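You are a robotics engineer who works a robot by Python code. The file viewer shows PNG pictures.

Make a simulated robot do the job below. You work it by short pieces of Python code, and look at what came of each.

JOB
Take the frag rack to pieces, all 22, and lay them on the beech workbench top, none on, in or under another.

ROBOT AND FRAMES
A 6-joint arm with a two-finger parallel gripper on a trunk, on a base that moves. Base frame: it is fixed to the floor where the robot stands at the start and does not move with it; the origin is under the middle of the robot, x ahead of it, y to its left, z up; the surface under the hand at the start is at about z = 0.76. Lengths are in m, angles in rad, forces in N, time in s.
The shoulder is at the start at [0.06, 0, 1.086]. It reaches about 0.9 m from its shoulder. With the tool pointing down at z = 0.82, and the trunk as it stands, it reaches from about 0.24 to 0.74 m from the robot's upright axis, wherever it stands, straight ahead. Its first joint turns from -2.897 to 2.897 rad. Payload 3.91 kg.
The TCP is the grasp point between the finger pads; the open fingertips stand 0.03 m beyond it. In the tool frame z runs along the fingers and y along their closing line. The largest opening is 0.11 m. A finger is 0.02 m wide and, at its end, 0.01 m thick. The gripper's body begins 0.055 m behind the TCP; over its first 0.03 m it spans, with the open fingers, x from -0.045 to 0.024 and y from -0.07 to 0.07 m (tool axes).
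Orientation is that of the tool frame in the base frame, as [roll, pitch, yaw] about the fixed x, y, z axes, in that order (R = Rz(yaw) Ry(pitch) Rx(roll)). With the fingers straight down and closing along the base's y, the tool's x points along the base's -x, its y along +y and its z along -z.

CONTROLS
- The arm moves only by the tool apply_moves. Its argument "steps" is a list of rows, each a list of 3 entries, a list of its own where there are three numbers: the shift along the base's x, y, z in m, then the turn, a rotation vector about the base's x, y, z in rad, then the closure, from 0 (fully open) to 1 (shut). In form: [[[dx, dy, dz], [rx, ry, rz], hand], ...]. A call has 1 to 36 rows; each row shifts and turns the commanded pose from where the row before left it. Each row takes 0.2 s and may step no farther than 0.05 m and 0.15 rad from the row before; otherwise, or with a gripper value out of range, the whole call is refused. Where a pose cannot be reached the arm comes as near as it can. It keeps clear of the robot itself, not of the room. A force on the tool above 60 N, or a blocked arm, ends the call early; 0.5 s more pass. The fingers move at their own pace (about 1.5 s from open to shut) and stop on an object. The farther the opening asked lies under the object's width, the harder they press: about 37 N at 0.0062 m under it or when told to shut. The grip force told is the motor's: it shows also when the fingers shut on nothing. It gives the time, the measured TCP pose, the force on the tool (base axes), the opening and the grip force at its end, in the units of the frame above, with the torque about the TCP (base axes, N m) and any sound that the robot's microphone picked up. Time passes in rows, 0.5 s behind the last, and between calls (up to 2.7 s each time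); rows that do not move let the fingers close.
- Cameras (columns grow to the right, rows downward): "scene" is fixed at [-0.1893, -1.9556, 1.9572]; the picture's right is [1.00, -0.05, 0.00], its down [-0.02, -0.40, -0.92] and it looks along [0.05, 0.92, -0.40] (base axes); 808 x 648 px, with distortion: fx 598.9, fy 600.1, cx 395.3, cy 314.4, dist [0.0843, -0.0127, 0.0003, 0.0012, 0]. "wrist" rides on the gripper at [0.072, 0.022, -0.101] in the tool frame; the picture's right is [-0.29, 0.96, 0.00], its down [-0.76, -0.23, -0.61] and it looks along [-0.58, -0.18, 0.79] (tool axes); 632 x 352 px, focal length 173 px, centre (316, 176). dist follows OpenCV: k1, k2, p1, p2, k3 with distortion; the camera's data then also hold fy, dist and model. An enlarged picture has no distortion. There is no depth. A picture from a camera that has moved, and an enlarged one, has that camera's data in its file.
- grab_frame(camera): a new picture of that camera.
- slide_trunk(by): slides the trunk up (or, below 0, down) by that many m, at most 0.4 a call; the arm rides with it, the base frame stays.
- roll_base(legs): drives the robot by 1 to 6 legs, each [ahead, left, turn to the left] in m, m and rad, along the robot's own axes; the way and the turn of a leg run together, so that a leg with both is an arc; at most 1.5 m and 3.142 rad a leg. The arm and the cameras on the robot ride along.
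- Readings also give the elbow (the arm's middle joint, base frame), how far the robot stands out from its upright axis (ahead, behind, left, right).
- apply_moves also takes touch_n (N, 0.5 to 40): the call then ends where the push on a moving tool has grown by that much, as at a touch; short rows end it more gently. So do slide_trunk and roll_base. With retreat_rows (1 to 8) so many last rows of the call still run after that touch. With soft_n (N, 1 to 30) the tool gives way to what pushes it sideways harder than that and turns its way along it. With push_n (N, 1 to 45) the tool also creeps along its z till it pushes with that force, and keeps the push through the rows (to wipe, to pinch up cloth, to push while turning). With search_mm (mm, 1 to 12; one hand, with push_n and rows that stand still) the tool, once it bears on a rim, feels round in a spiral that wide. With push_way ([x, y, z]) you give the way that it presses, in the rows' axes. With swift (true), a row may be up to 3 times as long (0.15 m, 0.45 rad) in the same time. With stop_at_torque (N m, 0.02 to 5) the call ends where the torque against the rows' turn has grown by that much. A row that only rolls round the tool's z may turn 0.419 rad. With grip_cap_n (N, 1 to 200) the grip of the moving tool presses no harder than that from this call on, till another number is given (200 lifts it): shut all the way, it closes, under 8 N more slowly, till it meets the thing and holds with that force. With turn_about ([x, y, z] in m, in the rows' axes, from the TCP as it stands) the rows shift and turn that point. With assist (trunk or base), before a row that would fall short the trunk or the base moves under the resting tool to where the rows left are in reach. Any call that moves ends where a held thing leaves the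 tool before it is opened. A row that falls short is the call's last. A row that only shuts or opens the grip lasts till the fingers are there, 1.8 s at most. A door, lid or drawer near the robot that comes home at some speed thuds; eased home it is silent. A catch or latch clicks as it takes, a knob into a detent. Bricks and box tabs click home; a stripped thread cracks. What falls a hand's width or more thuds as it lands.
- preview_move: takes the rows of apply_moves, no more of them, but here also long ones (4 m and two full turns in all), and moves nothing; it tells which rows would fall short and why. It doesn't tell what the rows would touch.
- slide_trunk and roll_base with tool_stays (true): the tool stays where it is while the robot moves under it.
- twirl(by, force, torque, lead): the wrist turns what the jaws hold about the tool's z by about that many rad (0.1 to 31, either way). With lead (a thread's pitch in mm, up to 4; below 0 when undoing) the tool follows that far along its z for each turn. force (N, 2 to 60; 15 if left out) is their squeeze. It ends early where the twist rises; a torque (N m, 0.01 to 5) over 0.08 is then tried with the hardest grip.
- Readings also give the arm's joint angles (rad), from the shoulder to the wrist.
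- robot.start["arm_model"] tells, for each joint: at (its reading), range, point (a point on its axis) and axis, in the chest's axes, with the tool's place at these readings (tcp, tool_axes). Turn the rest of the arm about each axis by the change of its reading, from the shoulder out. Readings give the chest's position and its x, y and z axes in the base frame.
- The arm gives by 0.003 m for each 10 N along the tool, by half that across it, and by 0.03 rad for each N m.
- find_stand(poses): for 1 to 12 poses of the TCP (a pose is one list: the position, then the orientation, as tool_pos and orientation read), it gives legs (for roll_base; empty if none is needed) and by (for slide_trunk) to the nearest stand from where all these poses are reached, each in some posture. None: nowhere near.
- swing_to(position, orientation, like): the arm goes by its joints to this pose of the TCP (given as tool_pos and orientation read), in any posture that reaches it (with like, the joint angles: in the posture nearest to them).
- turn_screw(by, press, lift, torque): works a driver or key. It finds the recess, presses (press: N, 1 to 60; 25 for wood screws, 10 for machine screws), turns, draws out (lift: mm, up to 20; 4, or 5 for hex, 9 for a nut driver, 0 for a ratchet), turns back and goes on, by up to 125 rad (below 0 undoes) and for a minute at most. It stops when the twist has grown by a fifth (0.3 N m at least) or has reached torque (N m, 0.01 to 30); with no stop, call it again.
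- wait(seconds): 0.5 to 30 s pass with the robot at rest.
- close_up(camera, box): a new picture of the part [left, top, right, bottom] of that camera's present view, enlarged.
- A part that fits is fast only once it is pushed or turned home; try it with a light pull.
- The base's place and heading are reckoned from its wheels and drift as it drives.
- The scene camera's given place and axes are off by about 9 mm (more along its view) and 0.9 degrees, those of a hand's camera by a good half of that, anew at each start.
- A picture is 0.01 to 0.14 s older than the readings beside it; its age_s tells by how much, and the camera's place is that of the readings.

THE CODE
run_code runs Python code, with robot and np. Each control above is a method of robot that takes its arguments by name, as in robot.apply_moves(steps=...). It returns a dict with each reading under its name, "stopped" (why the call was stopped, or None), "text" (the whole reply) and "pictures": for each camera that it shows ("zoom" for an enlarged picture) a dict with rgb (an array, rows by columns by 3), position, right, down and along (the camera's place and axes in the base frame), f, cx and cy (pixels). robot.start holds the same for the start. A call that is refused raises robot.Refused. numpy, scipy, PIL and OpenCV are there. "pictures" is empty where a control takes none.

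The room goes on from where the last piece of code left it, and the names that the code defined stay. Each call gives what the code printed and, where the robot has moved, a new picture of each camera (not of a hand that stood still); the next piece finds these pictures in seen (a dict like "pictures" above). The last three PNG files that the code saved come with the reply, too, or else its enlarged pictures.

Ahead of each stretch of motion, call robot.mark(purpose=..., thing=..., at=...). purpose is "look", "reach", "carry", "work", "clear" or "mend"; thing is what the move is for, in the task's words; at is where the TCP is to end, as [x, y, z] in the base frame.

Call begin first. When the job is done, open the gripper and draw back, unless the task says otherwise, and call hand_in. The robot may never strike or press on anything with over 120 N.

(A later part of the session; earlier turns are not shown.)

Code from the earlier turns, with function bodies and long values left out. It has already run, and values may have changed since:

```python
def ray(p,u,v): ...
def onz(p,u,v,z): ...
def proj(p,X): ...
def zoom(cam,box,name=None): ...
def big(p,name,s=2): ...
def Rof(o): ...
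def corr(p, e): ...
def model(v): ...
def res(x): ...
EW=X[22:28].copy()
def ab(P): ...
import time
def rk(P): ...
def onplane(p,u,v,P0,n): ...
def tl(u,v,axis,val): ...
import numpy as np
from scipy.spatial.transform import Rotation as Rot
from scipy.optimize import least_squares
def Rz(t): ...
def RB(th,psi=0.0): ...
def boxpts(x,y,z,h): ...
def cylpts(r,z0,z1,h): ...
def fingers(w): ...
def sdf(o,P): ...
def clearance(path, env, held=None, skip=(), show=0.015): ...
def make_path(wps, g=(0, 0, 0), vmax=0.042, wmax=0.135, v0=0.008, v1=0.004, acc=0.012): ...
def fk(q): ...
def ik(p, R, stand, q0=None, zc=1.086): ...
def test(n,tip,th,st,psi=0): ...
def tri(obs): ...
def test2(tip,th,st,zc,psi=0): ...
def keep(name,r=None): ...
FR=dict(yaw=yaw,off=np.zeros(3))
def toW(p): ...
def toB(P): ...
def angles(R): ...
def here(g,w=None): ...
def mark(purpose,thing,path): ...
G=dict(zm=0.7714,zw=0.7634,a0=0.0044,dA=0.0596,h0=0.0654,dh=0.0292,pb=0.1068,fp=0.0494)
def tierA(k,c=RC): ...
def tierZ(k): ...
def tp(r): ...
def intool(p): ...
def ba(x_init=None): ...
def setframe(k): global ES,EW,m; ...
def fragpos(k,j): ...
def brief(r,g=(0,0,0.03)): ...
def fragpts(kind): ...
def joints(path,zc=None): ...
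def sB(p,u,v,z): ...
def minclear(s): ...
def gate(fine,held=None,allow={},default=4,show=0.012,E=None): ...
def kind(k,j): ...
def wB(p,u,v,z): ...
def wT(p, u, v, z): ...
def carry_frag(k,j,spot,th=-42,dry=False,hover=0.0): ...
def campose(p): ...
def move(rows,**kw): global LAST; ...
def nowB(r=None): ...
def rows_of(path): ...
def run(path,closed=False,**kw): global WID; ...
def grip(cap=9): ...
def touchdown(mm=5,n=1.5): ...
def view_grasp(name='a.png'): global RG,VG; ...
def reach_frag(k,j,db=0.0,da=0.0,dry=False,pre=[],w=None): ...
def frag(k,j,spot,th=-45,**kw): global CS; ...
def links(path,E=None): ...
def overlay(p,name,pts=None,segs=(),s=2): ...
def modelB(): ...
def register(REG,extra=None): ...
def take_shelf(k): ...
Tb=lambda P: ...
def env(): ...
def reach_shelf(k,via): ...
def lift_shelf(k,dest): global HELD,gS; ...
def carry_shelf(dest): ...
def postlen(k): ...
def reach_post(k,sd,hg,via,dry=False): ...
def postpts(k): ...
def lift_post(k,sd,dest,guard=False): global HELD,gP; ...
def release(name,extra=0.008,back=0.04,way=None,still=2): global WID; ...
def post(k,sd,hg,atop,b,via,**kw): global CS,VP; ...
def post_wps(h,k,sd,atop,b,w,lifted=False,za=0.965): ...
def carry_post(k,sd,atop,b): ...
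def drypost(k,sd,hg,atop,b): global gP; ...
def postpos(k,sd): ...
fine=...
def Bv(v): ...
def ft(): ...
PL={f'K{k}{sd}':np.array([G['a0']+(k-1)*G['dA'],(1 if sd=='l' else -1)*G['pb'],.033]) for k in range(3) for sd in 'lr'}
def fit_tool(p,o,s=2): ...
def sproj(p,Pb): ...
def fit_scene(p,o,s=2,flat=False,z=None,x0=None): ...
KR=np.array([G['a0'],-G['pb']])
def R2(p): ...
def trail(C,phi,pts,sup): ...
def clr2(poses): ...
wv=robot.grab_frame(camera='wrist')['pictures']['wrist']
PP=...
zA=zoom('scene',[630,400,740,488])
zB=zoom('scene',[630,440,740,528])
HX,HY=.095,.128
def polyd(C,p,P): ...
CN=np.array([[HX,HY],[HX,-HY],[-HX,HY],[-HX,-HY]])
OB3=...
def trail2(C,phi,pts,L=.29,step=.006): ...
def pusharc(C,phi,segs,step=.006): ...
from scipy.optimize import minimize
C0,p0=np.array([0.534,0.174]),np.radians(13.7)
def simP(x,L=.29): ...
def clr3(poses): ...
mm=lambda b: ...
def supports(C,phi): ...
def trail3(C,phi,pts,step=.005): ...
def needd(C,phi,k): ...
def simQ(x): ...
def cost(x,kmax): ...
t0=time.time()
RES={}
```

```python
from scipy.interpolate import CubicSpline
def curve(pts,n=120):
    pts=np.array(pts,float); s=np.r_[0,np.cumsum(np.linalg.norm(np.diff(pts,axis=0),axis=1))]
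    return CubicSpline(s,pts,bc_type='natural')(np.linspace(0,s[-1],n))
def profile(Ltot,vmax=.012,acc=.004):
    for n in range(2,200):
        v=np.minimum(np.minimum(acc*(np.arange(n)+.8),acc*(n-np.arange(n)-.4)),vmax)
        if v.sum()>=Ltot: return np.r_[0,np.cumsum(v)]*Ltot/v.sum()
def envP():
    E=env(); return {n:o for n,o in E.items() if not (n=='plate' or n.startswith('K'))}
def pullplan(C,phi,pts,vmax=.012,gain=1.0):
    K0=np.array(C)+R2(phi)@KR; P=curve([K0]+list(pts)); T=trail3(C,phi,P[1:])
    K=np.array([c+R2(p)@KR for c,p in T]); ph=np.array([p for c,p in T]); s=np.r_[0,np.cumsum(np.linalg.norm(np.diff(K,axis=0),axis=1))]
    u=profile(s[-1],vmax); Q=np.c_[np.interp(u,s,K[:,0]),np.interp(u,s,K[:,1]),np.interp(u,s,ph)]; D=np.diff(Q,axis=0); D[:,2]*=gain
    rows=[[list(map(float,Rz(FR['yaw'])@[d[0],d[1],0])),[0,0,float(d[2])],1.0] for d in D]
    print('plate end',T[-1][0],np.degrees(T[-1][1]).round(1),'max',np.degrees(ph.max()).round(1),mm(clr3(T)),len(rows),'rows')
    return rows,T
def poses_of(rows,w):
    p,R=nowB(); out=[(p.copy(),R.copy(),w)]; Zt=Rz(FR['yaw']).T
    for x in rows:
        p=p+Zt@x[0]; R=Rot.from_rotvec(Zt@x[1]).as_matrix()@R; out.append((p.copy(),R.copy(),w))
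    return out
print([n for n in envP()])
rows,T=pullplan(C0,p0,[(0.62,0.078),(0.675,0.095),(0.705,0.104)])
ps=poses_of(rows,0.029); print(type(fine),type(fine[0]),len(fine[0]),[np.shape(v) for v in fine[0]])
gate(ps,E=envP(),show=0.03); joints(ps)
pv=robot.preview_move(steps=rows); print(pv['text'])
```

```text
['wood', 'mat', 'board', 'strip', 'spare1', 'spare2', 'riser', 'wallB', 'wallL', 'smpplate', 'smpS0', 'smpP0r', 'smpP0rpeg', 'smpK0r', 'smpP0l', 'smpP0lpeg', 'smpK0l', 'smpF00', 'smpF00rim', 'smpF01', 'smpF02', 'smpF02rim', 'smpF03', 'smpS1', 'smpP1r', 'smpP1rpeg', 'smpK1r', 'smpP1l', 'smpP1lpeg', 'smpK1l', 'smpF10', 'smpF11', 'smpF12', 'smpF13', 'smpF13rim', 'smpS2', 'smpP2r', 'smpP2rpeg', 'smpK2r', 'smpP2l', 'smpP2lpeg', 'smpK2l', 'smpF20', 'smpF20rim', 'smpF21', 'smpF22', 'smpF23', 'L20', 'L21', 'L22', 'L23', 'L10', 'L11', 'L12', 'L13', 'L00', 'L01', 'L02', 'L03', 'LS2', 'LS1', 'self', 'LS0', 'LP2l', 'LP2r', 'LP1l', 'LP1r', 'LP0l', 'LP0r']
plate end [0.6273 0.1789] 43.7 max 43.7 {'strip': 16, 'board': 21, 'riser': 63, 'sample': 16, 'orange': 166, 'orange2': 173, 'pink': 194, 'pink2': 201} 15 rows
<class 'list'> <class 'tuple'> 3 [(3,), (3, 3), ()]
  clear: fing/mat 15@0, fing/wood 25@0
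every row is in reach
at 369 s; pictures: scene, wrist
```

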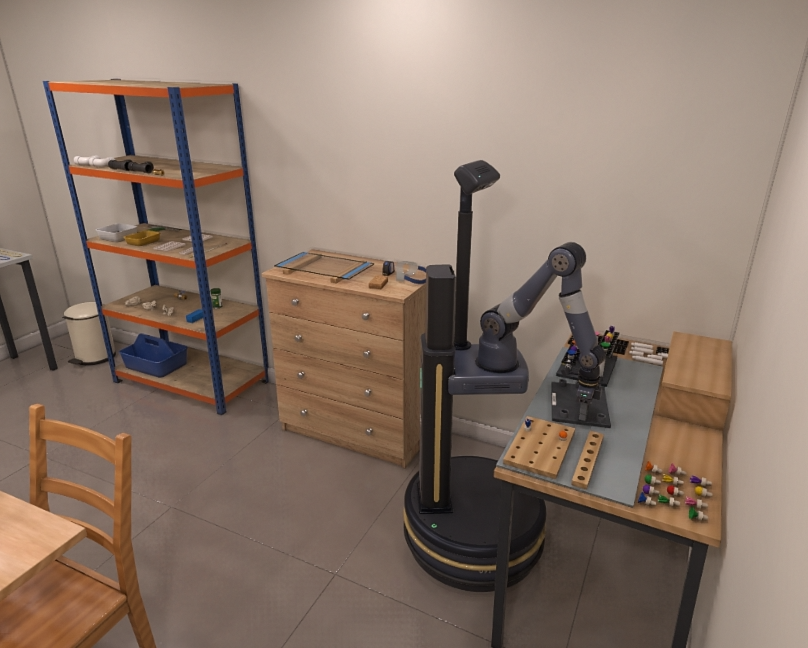

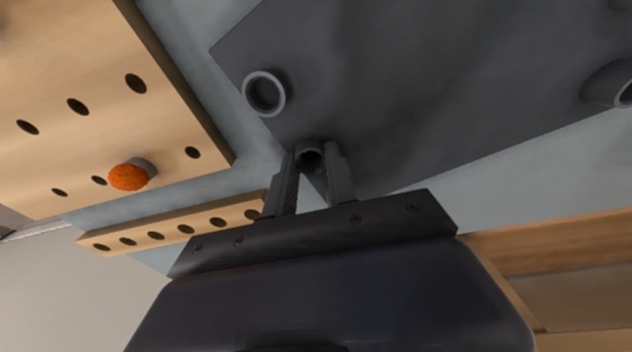

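```python
mark('carry','base plate of the frag rack',ps)
move(rows); ft()
wv=robot.grab_frame(camera='wrist')['pictures']['wrist']; big(wv,'w_a.png')
zs=zoom('scene',[560,365,680,461],'z_a.png'); big(zs,'z_a.png')
```

```text
read-cmd mm [-3.5  0.3  3.2] [ 0.006  0.007 -0.006] 
t372.6 tip [0.706  0.1034 0.7886] th 0.5 psi 29.6 roll 0.1 w 0.0272 Fg 37.3 F [-10.5, 3.3, 2.5] T [0.03, 0.3, 0.03] zc 1.0527
   F bench [-10.7745  -2.2472   2.5   ] T bench [-0.1203  0.2765  0.03  ]
at 373 s; pictures: scene, wrist, w_a.png, z_a.png
```

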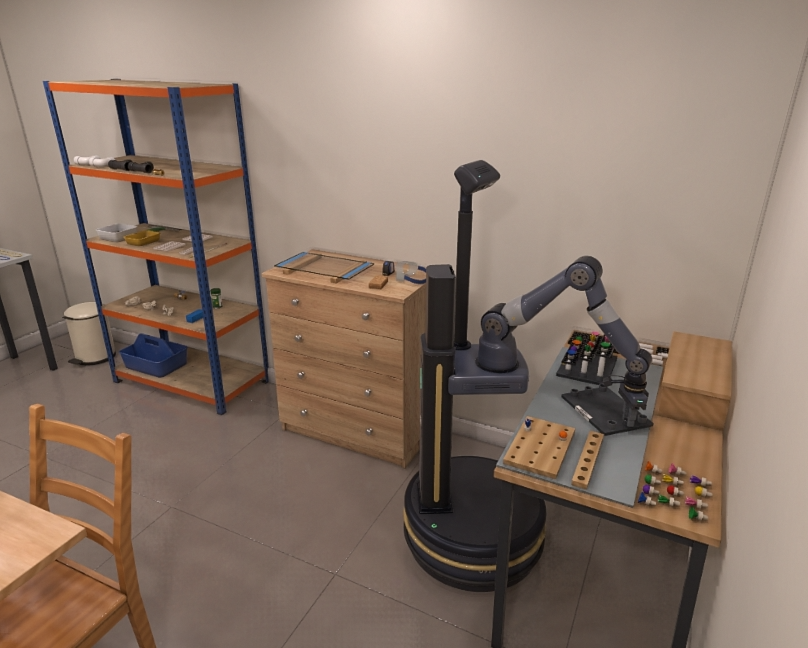

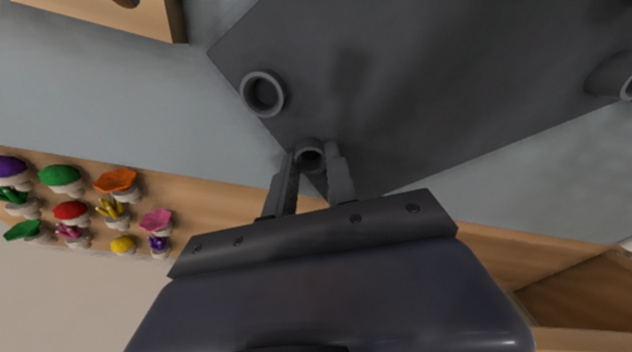

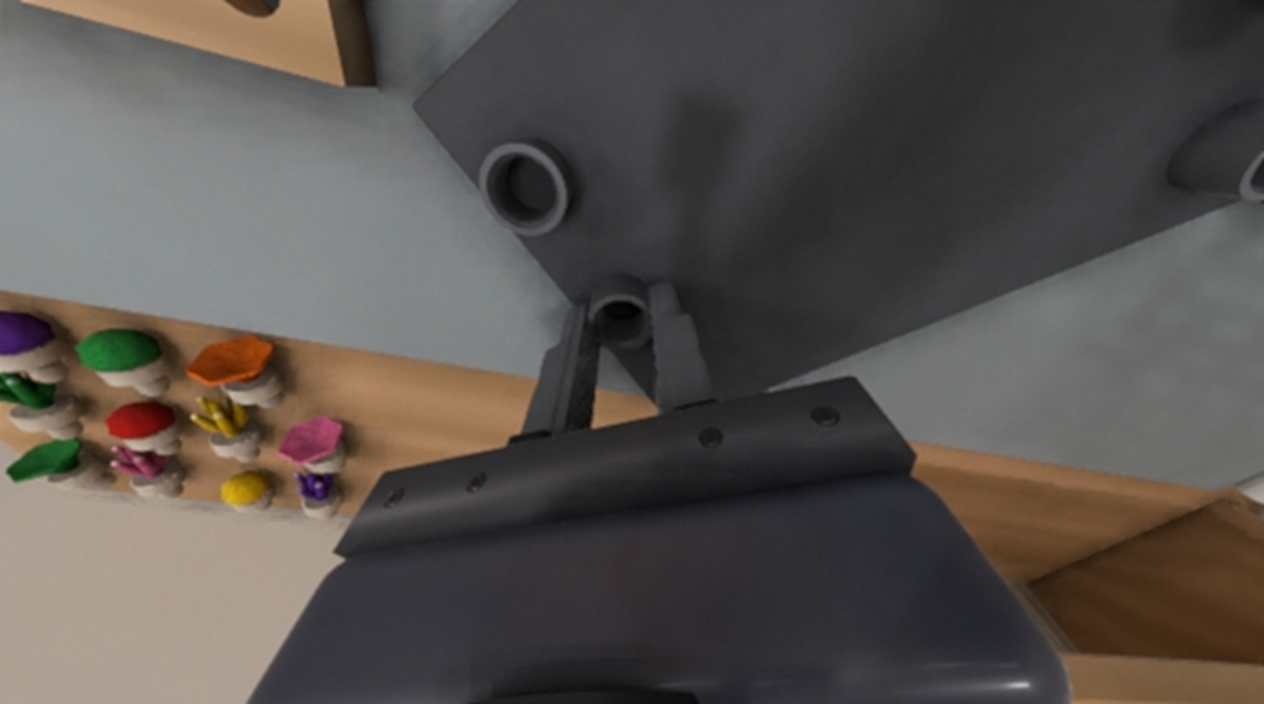

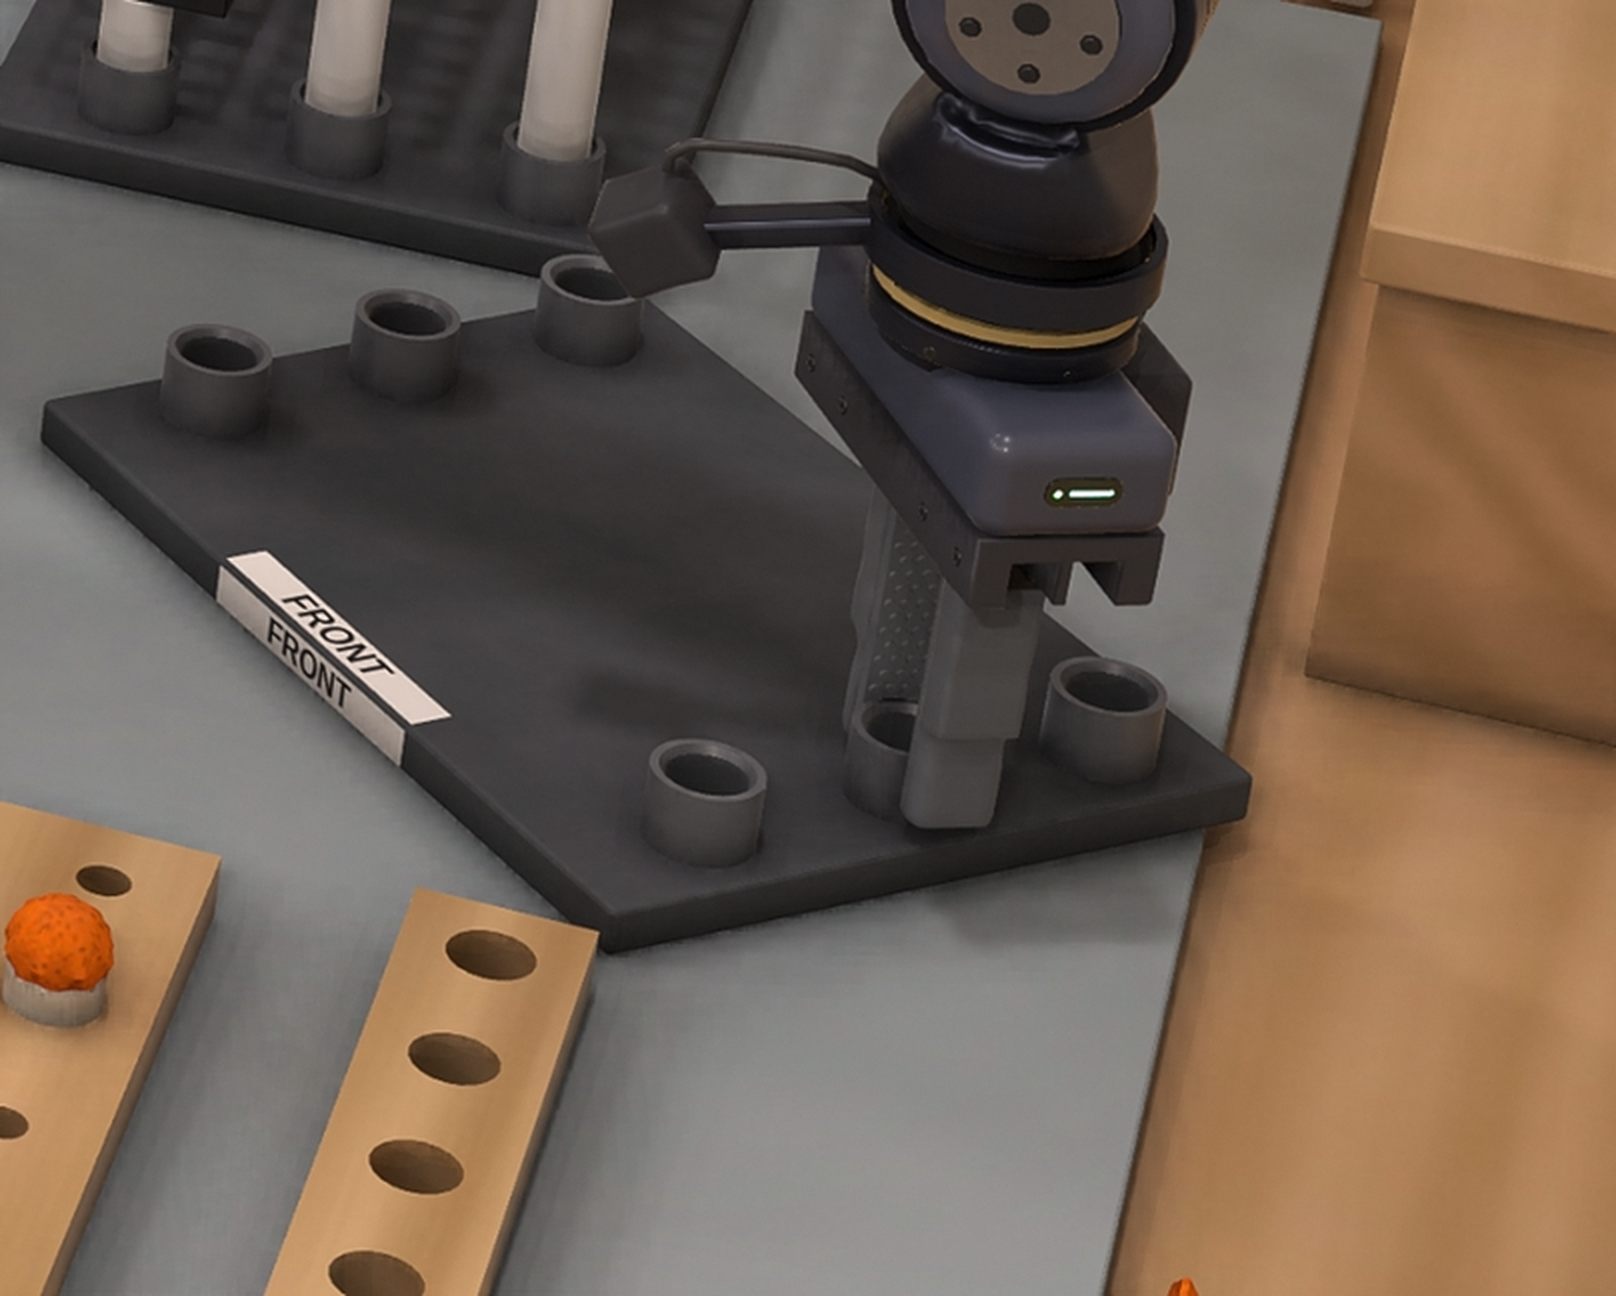

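```python
x,PP=fit_scene(zs,{'K0r':(707,769),'K2r':(1109,685),'K0l':(218,349),'K1l':(407,313),'Pfrb':(610,953),'Pfrt':(612,912),'Pbrb':(1248,818),'Pbrt':(1252,777),'Pflt':(44,402),'Pflb':(42,438)},flat=True,z=G['zm'],x0=[.62,.18,.75])
def fit_w(p,o,s=2,x0=(.7,.1,.6)):
    q=corr(p,EW); T=lambda x,P: Rz(x[2])@P+[x[0],x[1],G['zm']]
    r=least_squares(lambda x: np.concatenate([proj(q,toW(T(x,PL[k])))-np.array(uv)/s for k,uv in o.items()]),np.array(x0),x_scale=.01)
    print('wrist fit centre',r.x[:2],np.degrees(r.x[2]).round(1),'res',np.abs(r.fun).max().round(1)); return r.x
xw=fit_w(wv,{'K0r':(524,189),'K1r':(619,317),'Pfrt':(414,105)},x0=x)
print('strip corner bottom',wB(wv,377/2,87/2,.770),'top',wB(wv,345/2,85/2,.786),' scene top',sB(zs,598/2,932/2,.786))
print('orange rim',wB(wv,274/2,347/2,.777),'pink rim',wB(wv,343/2,426/2,.777),'mat edge',wB(wv,400/2,356/2,.770),wB(wv,1100/2,468/2,.77))
C0,p0=np.array(x[:2]),x[2]
def simQ(x):
    K0=C0+R2(p0)@KR; A=trail3(C0,p0,curve([K0]+list(x[:6].reshape(3,2)),30)[1:],.02); C,p=A[-1]; k1=x[7]; s1=x[6]
    B=pusharc(C,p,[(s1,k1)]); C,p=B[-1]; s2=max(.005,(0.873-C[0])/np.cos(p/2)); B+=pusharc(C,p,[(s2,p/s2)]); return A,B,s2,p/s2
t0=time.time()
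for kmax in (5.0,6.0):
    x0_=np.array([.765,.11,.795,.06,.80,-.025,.08,kmax-.2])
    for rep in range(3):
        r_=minimize(cost,x0_,args=(kmax,),method='Nelder-Mead',options=dict(maxfev=450,initial_simplex=np.vstack([x0_,x0_+np.diag([.01]*7+[-.4])]))); x0_=r_.x
    RES[kmax]=x0_; A,B,s2,k2=simQ(x0_)
    print(kmax,x0_.round(3),'s2,k2',round(s2,3),round(k2,1),'maxphi',np.degrees(max(p for c,p in A)).round(1),'mid',A[-1][0],np.degrees(A[-1][1]).round(1),'end',B[-1][0],mm(clr3(A)),mm(clr3(B)),round(time.time()-t0))
```

```text
centre [0.6227 0.1748] yaw 44.6  K1r [0.7016 0.1012 0.803 ] res 2.9
wrist fit centre [0.6224 0.1758] 45.7 res 2.3
strip corner bottom [0.6471 0.0014 0.77  ] top [0.647  0.0007 0.786 ]  scene top [0.6443 0.0007 0.786 ]
orange rim [ 0.7748 -0.0684  0.777 ] pink rim [ 0.8335 -0.049   0.777 ] mat edge [ 0.773  -0.0098  0.77  ] [0.7684 0.4885 0.77  ]
5.0 [ 0.744  0.127  0.833  0.079  0.798 -0.032  0.072  5.   ] s2,k2 0.07 2.9 maxphi 58.8 mid [0.7372 0.0574] 32.1 end [0.8729 0.0909] {'strip': 11, 'board': 78, 'riser': 11, 'sample': 14, 'orange': 12, 'orange2': 18, 'pink': 28, 'pink2': 34} {'strip': 18, 'board': 99, 'riser': 11, 'sample': 183, 'orange': 13, 'orange2': 19, 'pink': 19, 'pink2': 23} 12
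6.0 [ 0.747  0.123  0.831  0.086  0.799 -0.029  0.066  5.998] s2,k2 0.075 2.4 maxphi 59.2 mid [0.7372 0.059 ] 32.8 end [0.8729 0.0897] {'strip': 12, 'board': 78, 'riser': 12, 'sample': 17, 'orange': 13, 'orange2': 19, 'pink': 29, 'pink2': 36} {'strip': 19, 'board': 100, 'riser': 12, 'sample': 180, 'orange': 14, 'orange2': 20, 'pink': 18, 'pink2': 22} 26
at 373 s; pictures: none, as the robot has not moved
```

```python
zf_=zoom('wrist',[80,150,200,230]); big(zf_,'z_c.png')
def tri2(pw,uw,ps_,us):
    zs_=np.linspace(.755,.80,46); d=[np.linalg.norm(wB(pw,*uw,z)-sB(ps_,*us,z)) for z in zs_]; z=zs_[int(np.argmin(d))]
    print(np.round(wB(pw,*uw,z),4),np.round(sB(ps_,*us,z),4),round(min(d)*1000,1))
tri2(wv,(231/2,361/2),zA,(277/2,972/2)); tri2(wv,(312/2,441/2),zA,(610/2,1000/2)); tri2(wv,(245/2,491/2),zB,(1012/2,742/2)); tri2(wv,(140/2,422/2),zB,(618/2,738/2)); tri2(wv,(119/2,353/2),zB,(303/2,588/2))
print({k:v for k,v in envP().items() if k in ('L00','L01','L02','L03','wallB')})
```

```text
[ 0.7914 -0.0955  0.776 ] [ 0.7861 -0.0966  0.776 ] 5.4
[ 0.8552 -0.0735  0.776 ] [ 0.8489 -0.0765  0.776 ] 7.1
[ 0.9343 -0.1434  0.774 ] [ 0.9265 -0.1475  0.774 ] 8.8
[ 0.8633 -0.1769  0.773 ] [ 0.8572 -0.1785  0.773 ] 6.2
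[ 0.8019 -0.1555  0.773 ] [ 0.7965 -0.1566  0.773 ] 5.6
{'wallB': ('b', (0.985, -1, 0), (1.2, 1, 2)), 'L00': ('b', (0.781, -0.275, 0.76), (0.828, -0.24, 0.794)), 'L01': ('b', (0.7859999999999999, -0.2147, 0.76), (0.835, -0.18930000000000002, 0.7854)), 'L02': ('b', (0.7849999999999999, -0.111, 0.76), (0.834, -0.077, 0.794)), 'L03': ('b', (0.7859999999999999, -0.16469999999999999, 0.76), (0.835, -0.1393, 0.7854))}
at 373 s; pictures: z_c.png
```

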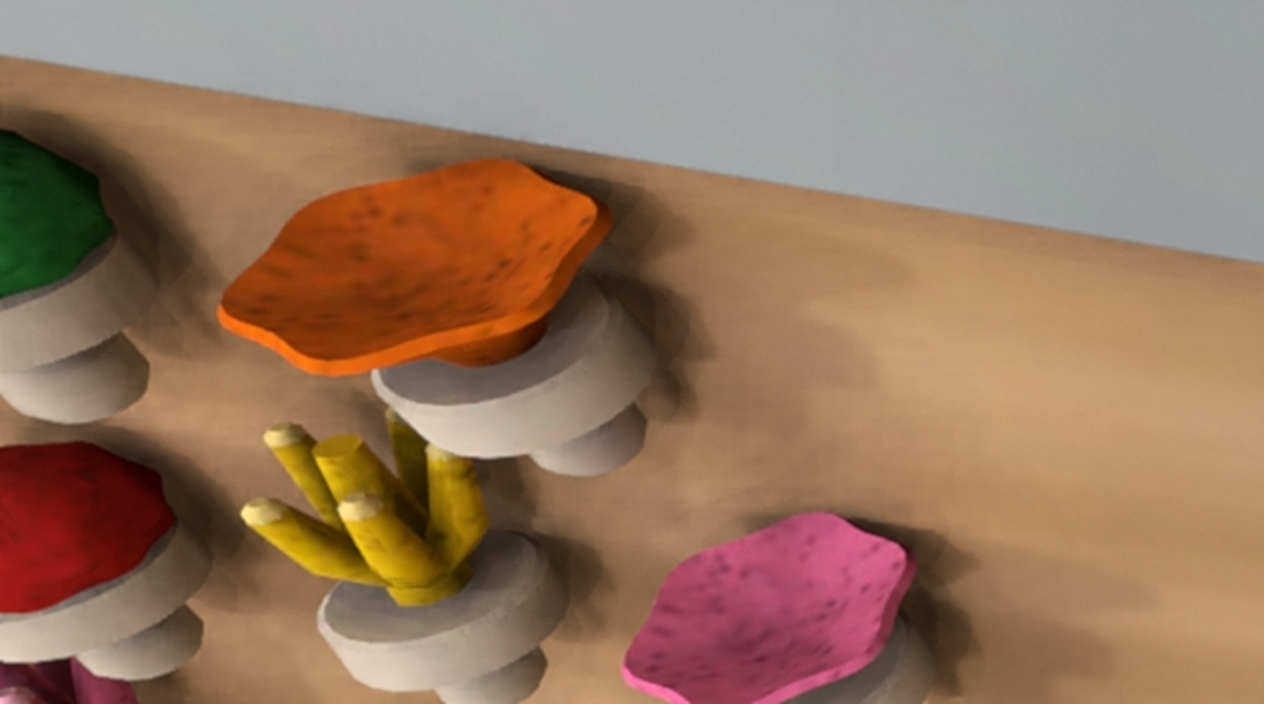

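```python
C0,p0=np.array([0.6226,0.1752]),np.radians(45.0)
for pts in ([(0.747,0.123),(0.831,0.086),(0.799,-0.029)],[(0.765,0.112),(0.818,0.075),(0.817,0.02),(0.800,-0.029)],[(0.76,0.108),(0.805,0.07),(0.811,0.02),(0.801,-0.028)],[(0.77,0.115),(0.825,0.075),(0.822,0.018),(0.799,-0.029)]):
    rows,A=pullplan(C0,p0,pts); C,p=A[-1]
    B=pusharc(C,p,[(.07,5.5)]); C,p=B[-1]; s2=(0.873-C[0])/np.cos(p/2); B+=pusharc(C,p,[(s2,p/s2)]); print('     push',B[-1][0],mm(clr3(B)))
rows,A=pullplan(C0,p0,[(0.77,0.115),(0.825,0.075),(0.822,0.018),(0.799,-0.029)])
ps=poses_of(rows,0.029); gate(ps,E=envP(),show=0.05)
for i,(p_,R_,w_) in enumerate(ps): print(i,p_,np.round(np.degrees(angles(R_)),1) if abs(angles(R_)[1])<3.2 else angles(R_))
print(robot.preview_move(steps=rows)['text'])
```

```text
plate end [0.7365 0.059 ] 33.0 max 59.4 {'strip': 11, 'board': 79, 'riser': 12, 'sample': 18, 'orange': 13, 'orange2': 19, 'pink': 30, 'pink2': 36} 26 rows
     push [0.8729 0.0918] {'strip': 18, 'board': 99, 'riser': 10, 'sample': 180, 'orange': 14, 'orange2': 20, 'pink': 20, 'pink2': 24}
plate end [0.7342 0.0565] 35.2 max 57.0 {'strip': 8, 'board': 79, 'riser': 23, 'sample': 20, 'orange': 11, 'orange2': 17, 'pink': 30, 'pink2': 36} 23 rows
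     push [0.8728 0.0936] {'strip': 14, 'board': 94, 'riser': 9, 'sample': 181, 'orange': 12, 'orange2': 19, 'pink': 22, 'pink2': 25}
plate end [0.7335 0.0562] 36.3 max 55.0 {'strip': 7, 'board': 79, 'riser': 30, 'sample': 20, 'orange': 10, 'orange2': 17, 'pink': 31, 'pink2': 37} 21 rows
     push [0.8728 0.0954] {'strip': 14, 'board': 92, 'riser': 7, 'sample': 181, 'orange': 12, 'orange2': 18, 'pink': 23, 'pink2': 27}
plate end [0.7349 0.0578] 34.0 max 58.0 {'strip': 9, 'board': 79, 'riser': 19, 'sample': 20, 'orange': 12, 'orange2': 19, 'pink': 30, 'pink2': 37} 24 rows
     push [0.8729 0.0927] {'strip': 16, 'board': 96, 'riser': 9, 'sample': 180, 'orange': 14, 'orange2': 20, 'pink': 21, 'pink2': 25}
plate end [0.7349 0.0578] 34.0 max 58.0 {'strip': 9, 'board': 79, 'riser': 19, 'sample': 20, 'orange': 12, 'orange2': 19, 'pink': 30, 'pink2': 37} 24 rows
  clear: fing/mat 16@0, fing/L13 23@23, fing/L02 23@24, fing/wood 26@0
0 [0.7088 0.1032 0.8162] (np.float64(0.21641521744214545), np.float64(29.86013110093689))
1 [0.7118 0.1043 0.8162] (np.float64(0.21641521744214542), np.float64(30.513750565701088))
2 [0.7184 0.1068 0.8162] (np.float64(0.21641521744214545), np.float64(31.958960733400975))
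3 [0.7288 0.1103 0.8162] (np.float64(0.21641521744214542), np.float64(34.12299414032279))
4 [0.7401 0.1136 0.8162] (np.float64(0.21641521744214545), np.float64(36.30351492958496))
5 [0.7516 0.116  0.8162] (np.float64(0.21641521744214542), np.float64(38.30134196046007))
6 [0.7633 0.117  0.8162] (np.float64(0.21641521744214545), np.float64(40.045698467279))
7 [0.775  0.1163 0.8162] (np.float64(0.21641521744214542), np.float64(41.43119345552805))
8 [0.7865 0.1138 0.8162] (np.float64(0.2164152174421454), np.float64(42.360981529533944))
9 [0.7974 0.1096 0.8162] (np.float64(0.21641521744214542), np.float64(42.82084028201025))
10 [0.8076 0.1038 0.8162] (np.float64(0.21641521744214545), np.float64(42.8370196031431))
11 [0.8169 0.0966 0.8162] (np.float64(0.21641521744214545), np.float64(42.420577500103335))
12 [0.8249 0.088  0.8162] (np.float64(0.21641521744214542), np.float64(41.543472475748295))
13 [0.831  0.078  0.8162] (np.float64(0.21641521744214542), np.float64(40.21056050130465))
14 [0.8346 0.0668 0.8162] (np.float64(0.21641521744214545), np.float64(38.4743924585696))
15 [0.8357 0.0551 0.8162] (np.float64(0.21641521744214545), np.float64(36.4812731894358))
16 [0.8349 0.0434 0.8162] (np.float64(0.21641521744214548), np.float64(34.346233067364714))
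17 [0.8327 0.0319 0.8162] (np.float64(0.21641521744214545), np.float64(32.126896682791546))
18 [0.8294 0.0206 0.8162] (np.float64(0.2164152174421455), np.float64(29.88272358628566))
19 [0.8252 0.0096 0.8162] (np.float64(0.2164152174421455), np.float64(27.568184310853123))
20 [ 0.8203 -0.0011  0.8162] (np.float64(0.21641521744214548), np.float64(25.18468628957001))
21 [ 0.815  -0.0115  0.8162] (np.float64(0.2164152174421455), np.float64(22.755254634052577))
22 [ 0.8101 -0.0204  0.8162] (np.float64(0.21641521744214548), np.float64(20.643144817981057))
23 [ 0.807  -0.0259  0.8162] (np.float64(0.21641521744214545), np.float64(19.357785771615585))
24 [ 0.8058 -0.0279  0.8162] (np.float64(0.21641521744214545), np.float64(18.880441566368276))
every row is in reach
at 373 s; pictures: scene, wrist
```

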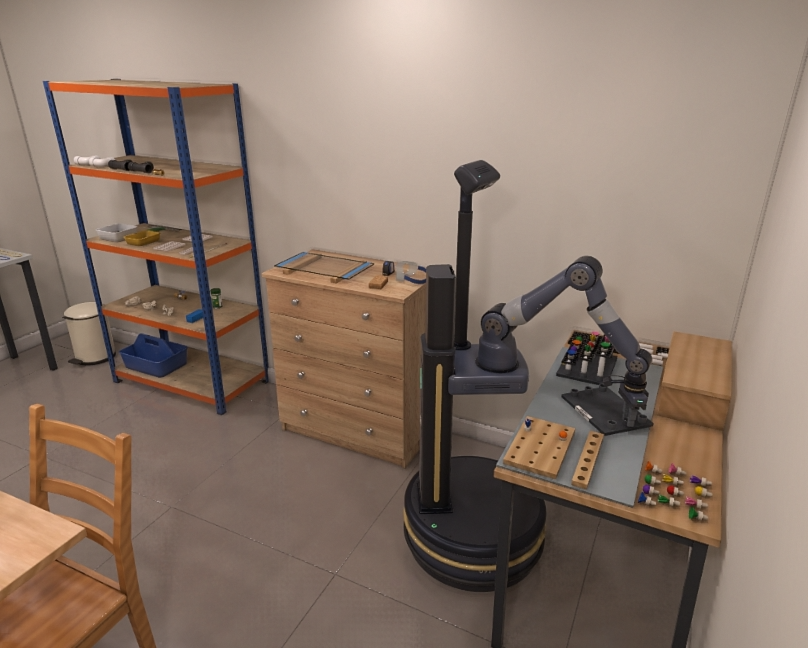

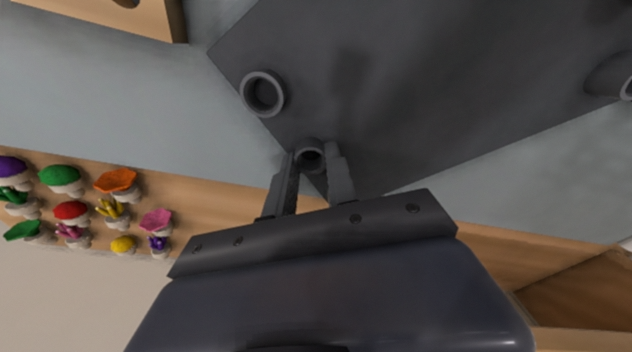

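```python
rows,A=pullplan(C0,p0,[(0.77,0.115),(0.823,0.075),(0.822,0.03),(0.816,0.008)])
for i in (0,1): rows[i][0][2]+=0.0004
ps=poses_of(rows,0.029); gate(ps,E=envP(),show=0.03)
mark('carry','base plate of the frag rack',ps)
move(rows); ft()
wv=robot.grab_frame(camera='wrist')['pictures']['wrist']; big(wv,'w_a.png')
zs=zoom('scene',[580,385,710,489],'z_a.png'); big(zs,'z_a.png')
```

```text
plate end [0.7397 0.0843] 42.6 max 57.9 {'strip': 15, 'board': 79, 'riser': 19, 'sample': 20, 'orange': 22, 'orange2': 28, 'pink': 49, 'pink2': 56} 20 rows
  clear: fing/mat 16@0, fing/wood 26@0
   read-cmd mm [2.  3.4 1.8] [ 0.004 -0.014  0.006] 
t376.9 tip [0.825  0.0127 0.7888] th -0.6 psi 27.8 roll 0.1 w 0.0272 Fg 37.4 F [4.9, 7.1, 1.1] T [-0.02, -0.24, -0.06] zc 1.0525
   F bench [0.8093 8.5887 1.1   ] T bench [ 0.0997 -0.2192 -0.06  ]
at 377 s; pictures: scene, wrist, w_a.png, z_a.png
```

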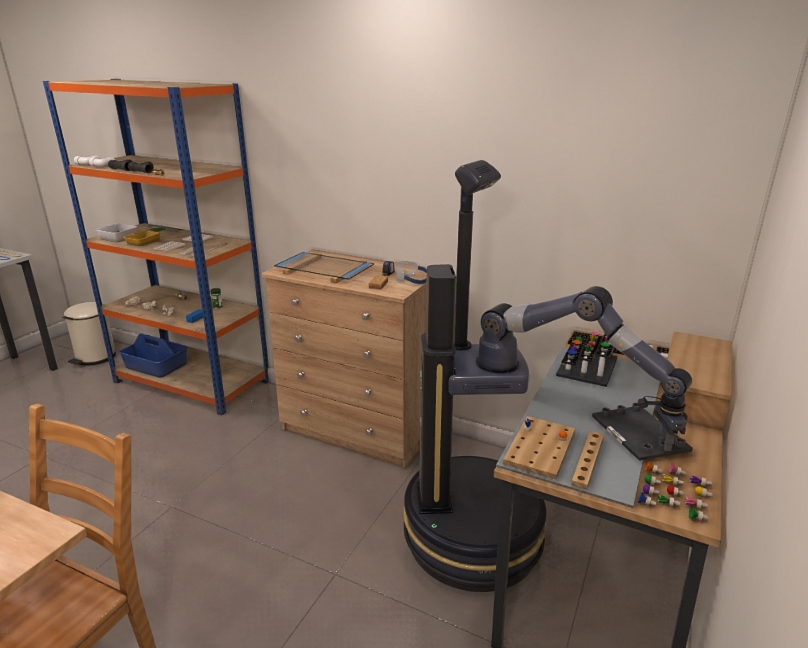

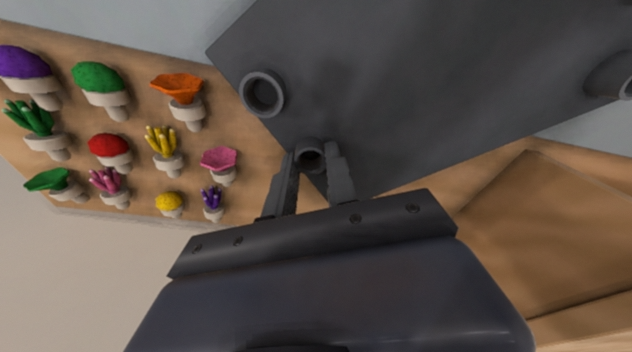

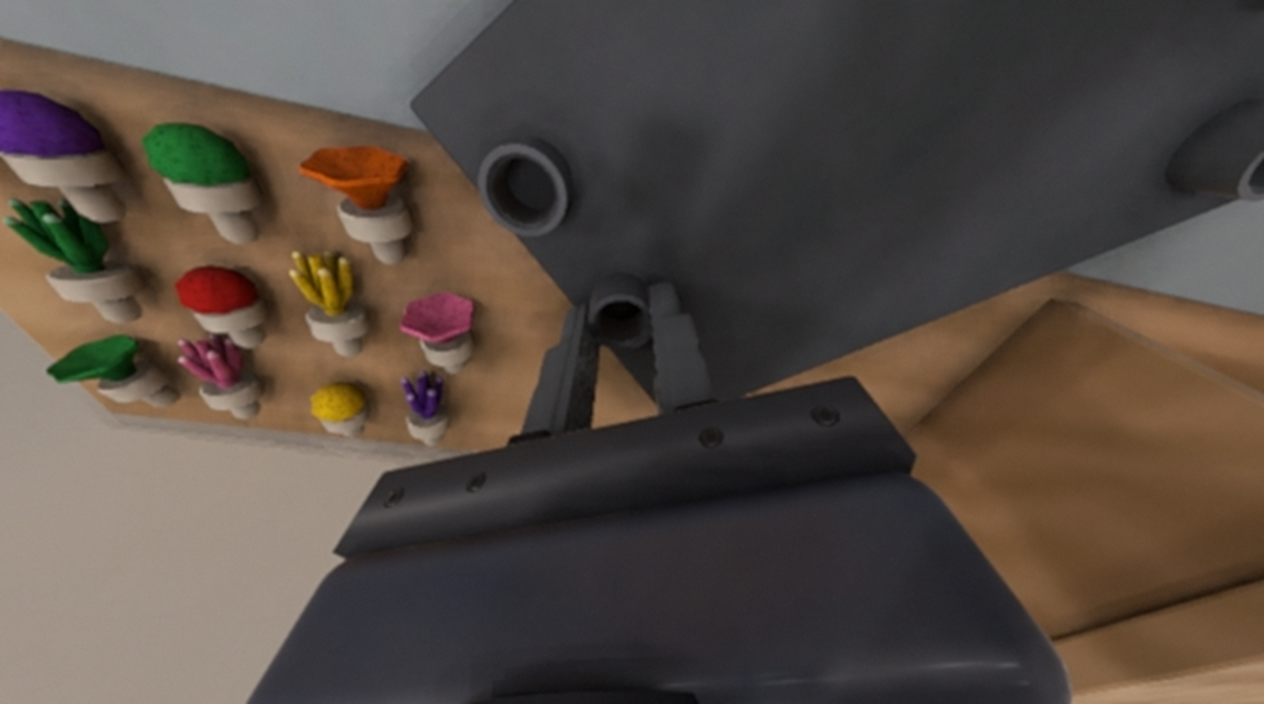

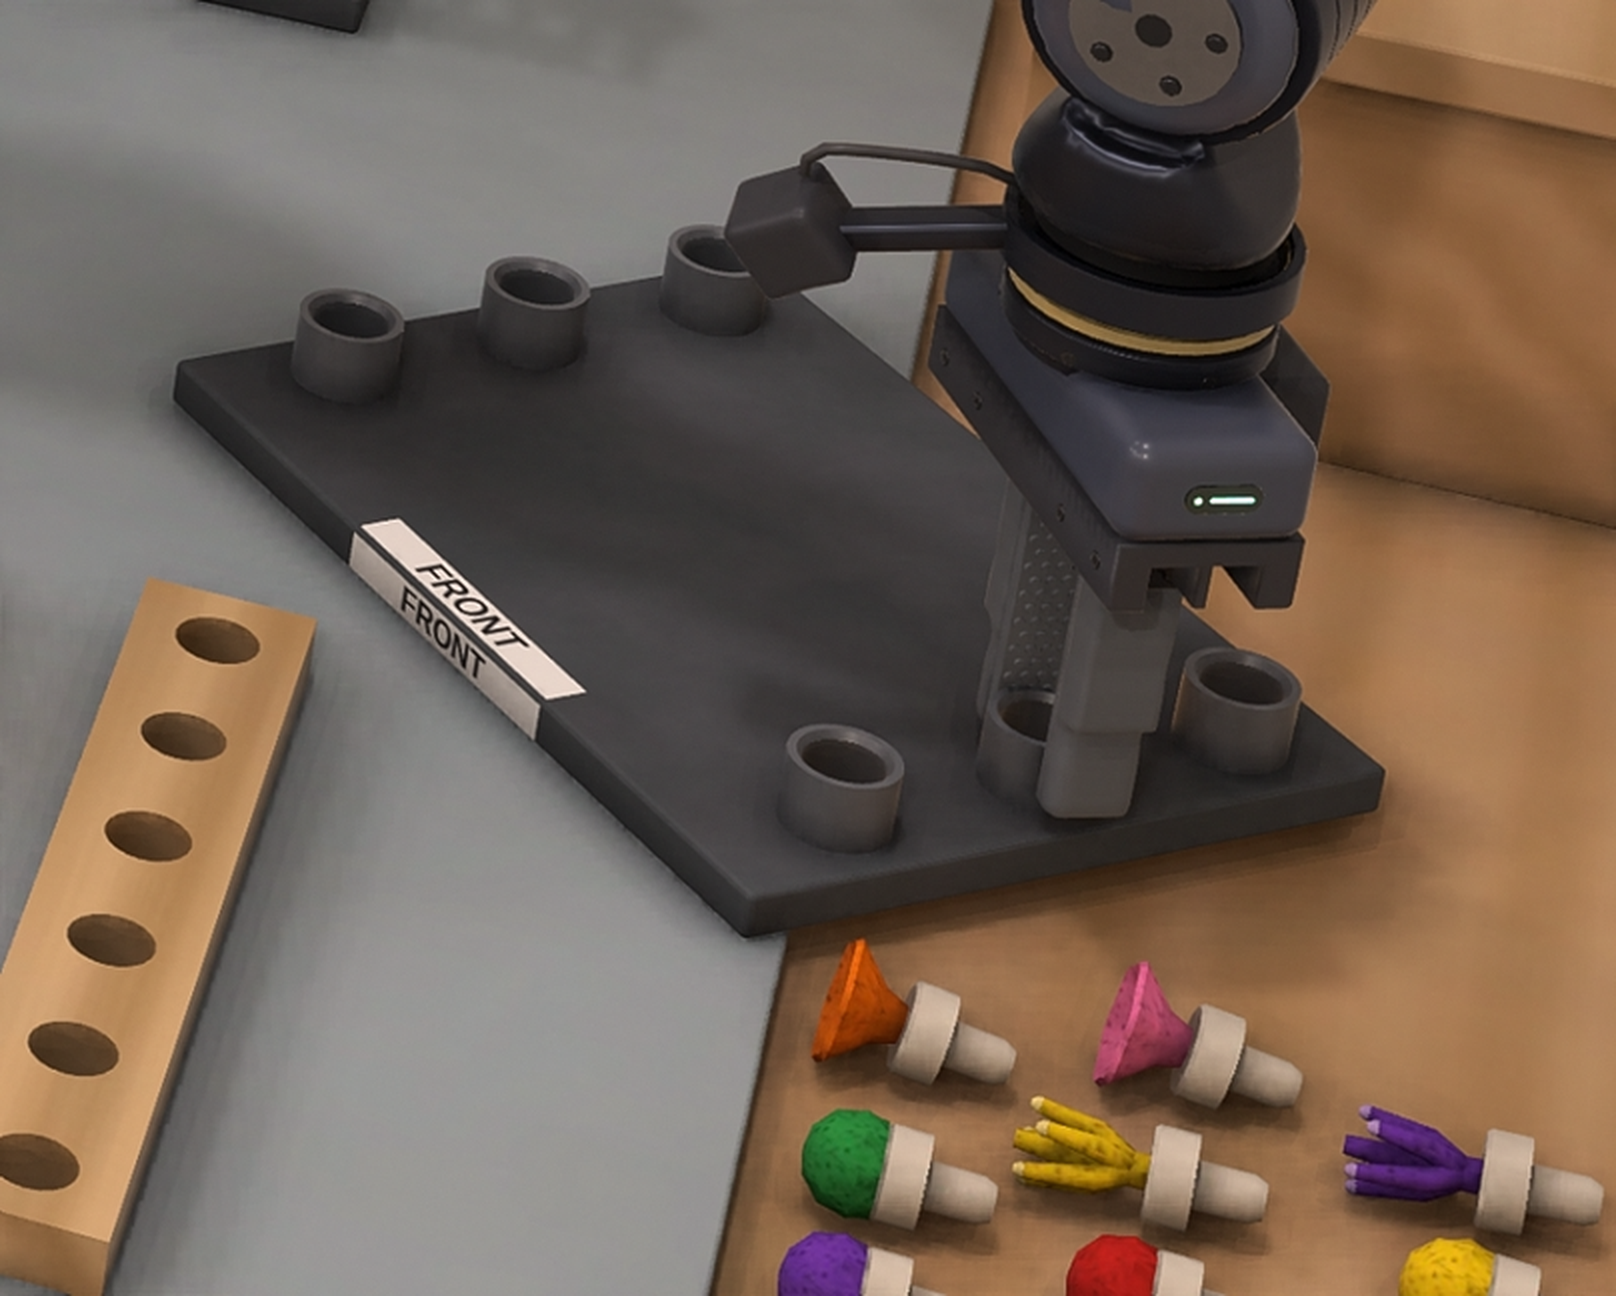

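```python
x,PP=fit_scene(zs,{'K0r':(845,755),'K2r':(1242,678),'K0l':(351,313),'K1l':(536,281),'Pfrb':(747,937),'Pfrt':(749,897),'Pbrb':(1380,810),'Pbrt':(1385,768),'Pflt':(177,362),'Pflb':(174,398)},flat=True,z=G['zm'],x0=[.74,.08,.75])
xw=fit_w(wv,{'K0r':(524,188),'K1r':(619,317),'Pfrt':(412,104)},x0=x)
print('orange rim',wB(wv,407/2,162/2,.772),'pink rim',wB(wv,474/2,305/2,.772),'riser inner corner',wB(wv,1052/2,301/2,.76))
from scipy.optimize import linprog
NP=24; ANG=np.arange(NP)*2*np.pi/NP; DIRS=np.c_[np.cos(ANG),np.sin(ANG)]
def pushsim(C,phi,hand,mu):
    # hand: list of (centre xy of the two leading finger faces, psi); quasi-static, small steps
    C=np.array(C,float); out=[]; slip=0
    for (h0,q0),(h1,q1) in zip(hand[:-1],hand[1:]):
        V,w=supports(C,phi); r=V-C; n=np.array([np.cos(phi),np.sin(phi)]); t=np.array([-n[1],n[0]])
        F0=[h0+s*.06*np.array([-np.sin(q0),np.cos(q0)]) for s in (-1,1)]; F1=[h1+s*.06*np.array([-np.sin(q1),np.cos(q1)]) for s in (-1,1)]
        fn=np.array([.5,.5])
        for it in range(3):
            m_=len(V); nv=3+m_+2; A_=[];b_=[]
            for i in range(m_):
                for d in DIRS: row=np.zeros(nv); row[:3]=[d[0],d[1],-d[0]*r[i,1]+d[1]*r[i,0]]; row[3+i]=-1; A_.append(row); b_.append(0)
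            for j in range(2):
                rr=F1[j]-C; gap=-HX-rr@n; row=np.zeros(nv); row[:3]=[-n[0],-n[1],rr@t]; A_.append(row); b_.append(gap*1000)
                for s in (-1,1):
                    row=np.zeros(nv); row[:3]=s*np.array([t[0],t[1],rr@n]); row[3+m_+j]=-1; A_.append(row); b_.append(s*((F1[j]-F0[j])@t)*1000)
            lp=linprog(np.r_[0,0,0,w,mu*fn],A_ub=np.array(A_),b_ub=b_,bounds=[(None,None)]*3+[(0,None)]*(m_+2),method='highs')
            fn=.5*fn+.5*np.abs(lp.ineqlin.marginals[[m_*NP,m_*NP+3]])
            if mu==0: break
        C=C+lp.x[:2]/1000; phi+=lp.x[2]/1000; out.append((C.copy(),phi))
    return out
def handpath(B,d): return [(c+R2(p)@[-HX,d],p) for c,p in B]
C0,p0=np.array(x[:2]),x[2]
for Kend in ((0.803,-0.026),(0.800,-0.030)):
    A=trail3(C0,p0,[Kend]); C,p=A[-1]; print('pull',Kend,C,np.degrees(p).round(1),mm(clr3(A)))
    for s1,k1 in ((.07,5.5),):
        B=[(C,p)]+pusharc(C,p,[(s1,k1)],.004); C_,p_=B[-1]; s2=(0.873-C_[0])/np.cos(p_/2); B+=pusharc(C_,p_,[(s2,p_/s2)],.004); print('  nominal',B[-1][0],mm(clr3(B)))
        for mu in (0,.3,.8):
            o=pushsim(C,p,handpath(B,.045),mu); print('   mu',mu,o[-1][0],np.degrees(o[-1][1]).round(1),'max lag',np.degrees(max(abs(a[1]-b[1]) for a,b in zip(o,B[1:]))).round(1),mm(clr3(o)))
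```

```text
centre [0.7442 0.0874] yaw 42.7  K1r [0.8206 0.0113 0.803 ] res 3.0
wrist fit centre [0.7448 0.0885] 43.7 res 2.9
orange rim [ 0.7862 -0.0786  0.772 ] pink rim [ 0.8465 -0.0582  0.772 ] riser inner corner [0.7927 0.2455 0.76  ]
pull (0.803, -0.026) [0.7381 0.0602] 34.6 {'strip': 13, 'board': 91, 'riser': 40, 'sample': 164, 'orange': 12, 'orange2': 19, 'pink': 31, 'pink2': 37}
  nominal [0.8729 0.0957] {'strip': 13, 'board': 91, 'riser': 6, 'sample': 179, 'orange': 12, 'orange2': 19, 'pink': 24, 'pink2': 28}
   mu 0 [0.8728 0.0898] -0.0 max lag 0.0 {'strip': 18, 'board': 97, 'riser': 15, 'sample': 192, 'orange': 12, 'orange2': 18, 'pink': 9, 'pink2': 13}
   mu 0.3 [0.8729 0.097 ] -0.0 max lag 0.0 {'strip': 17, 'board': 97, 'riser': 6, 'sample': 179, 'orange': 13, 'orange2': 19, 'pink': 24, 'pink2': 28}
   mu 0.8 [0.8729 0.0982] -0.0 max lag 0.0 {'strip': 17, 'board': 97, 'riser': 5, 'sample': 178, 'orange': 13, 'orange2': 19, 'pink': 25, 'pink2': 29}
pull (0.8, -0.03) [0.7367 0.0574] 33.5 {'strip': 11, 'board': 90, 'riser': 40, 'sample': 164, 'orange': 11, 'orange2': 18, 'pink': 29, 'pink2': 35}
  nominal [0.8729 0.0912] {'strip': 11, 'board': 90, 'riser': 11, 'sample': 181, 'orange': 11, 'orange2': 18, 'pink': 19, 'pink2': 23}
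   mu 0 [0.8729 0.0851] -0.0 max lag 0.0 {'strip': 15, 'board': 95, 'riser': 19, 'sample': 193, 'orange': 11, 'orange2': 17, 'pink': 6, 'pink2': 10}
   mu 0.3 [0.8729 0.092 ] -0.0 max lag 0.0 {'strip': 15, 'board': 95, 'riser': 11, 'sample': 181, 'orange': 12, 'orange2': 18, 'pink': 20, 'pink2': 24}
   mu 0.8 [0.8729 0.0935] -0.0 max lag 0.0 {'strip': 15, 'board': 95, 'riser': 10, 'sample': 180, 'orange': 12, 'orange2': 18, 'pink': 21, 'pink2': 25}
at 377 s; pictures: none, as the robot has not moved
```

```python
rows,A=pullplan(C0,p0,[(0.811,-0.009),(0.8005,-0.0295)],vmax=.009)
ps=poses_of(rows,0.029); gate(ps,E=envP(),show=0.03)
mark('carry','base plate of the frag rack',ps)
move(rows); ft()
wv=robot.grab_frame(camera='wrist')['pictures']['wrist']; big(wv,'w_a.png')
zs=zoom('scene',[580,385,710,489],'z_a.png'); big(zs,'z_a.png')
```

```text
plate end [0.737  0.0577] 33.7 max 42.7 {'strip': 11, 'board': 90, 'riser': 40, 'sample': 164, 'orange': 11, 'orange2': 18, 'pink': 29, 'pink2': 35} 7 rows
  clear: fing/L02 20@7, fing/mat 22@7, fing/L13 23@5, fing/wood 27@0
   read-cmd mm [3.  4.4 0.3] [ 0.003 -0.004  0.01 ] 
t378.7 tip [ 0.8062 -0.0264  0.7878] th -0.2 psi 19.1 roll 0.1 w 0.0272 Fg 37.0 F [5.6, 6.8, 1.3] T [-0.08, 0.05, 0.19] zc 1.0525
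   F bench [1.5667 8.6687 1.3   ] T bench [-0.0942  0.0046  0.19  ]
at 379 s; pictures: scene, wrist, w_a.png, z_a.png
```

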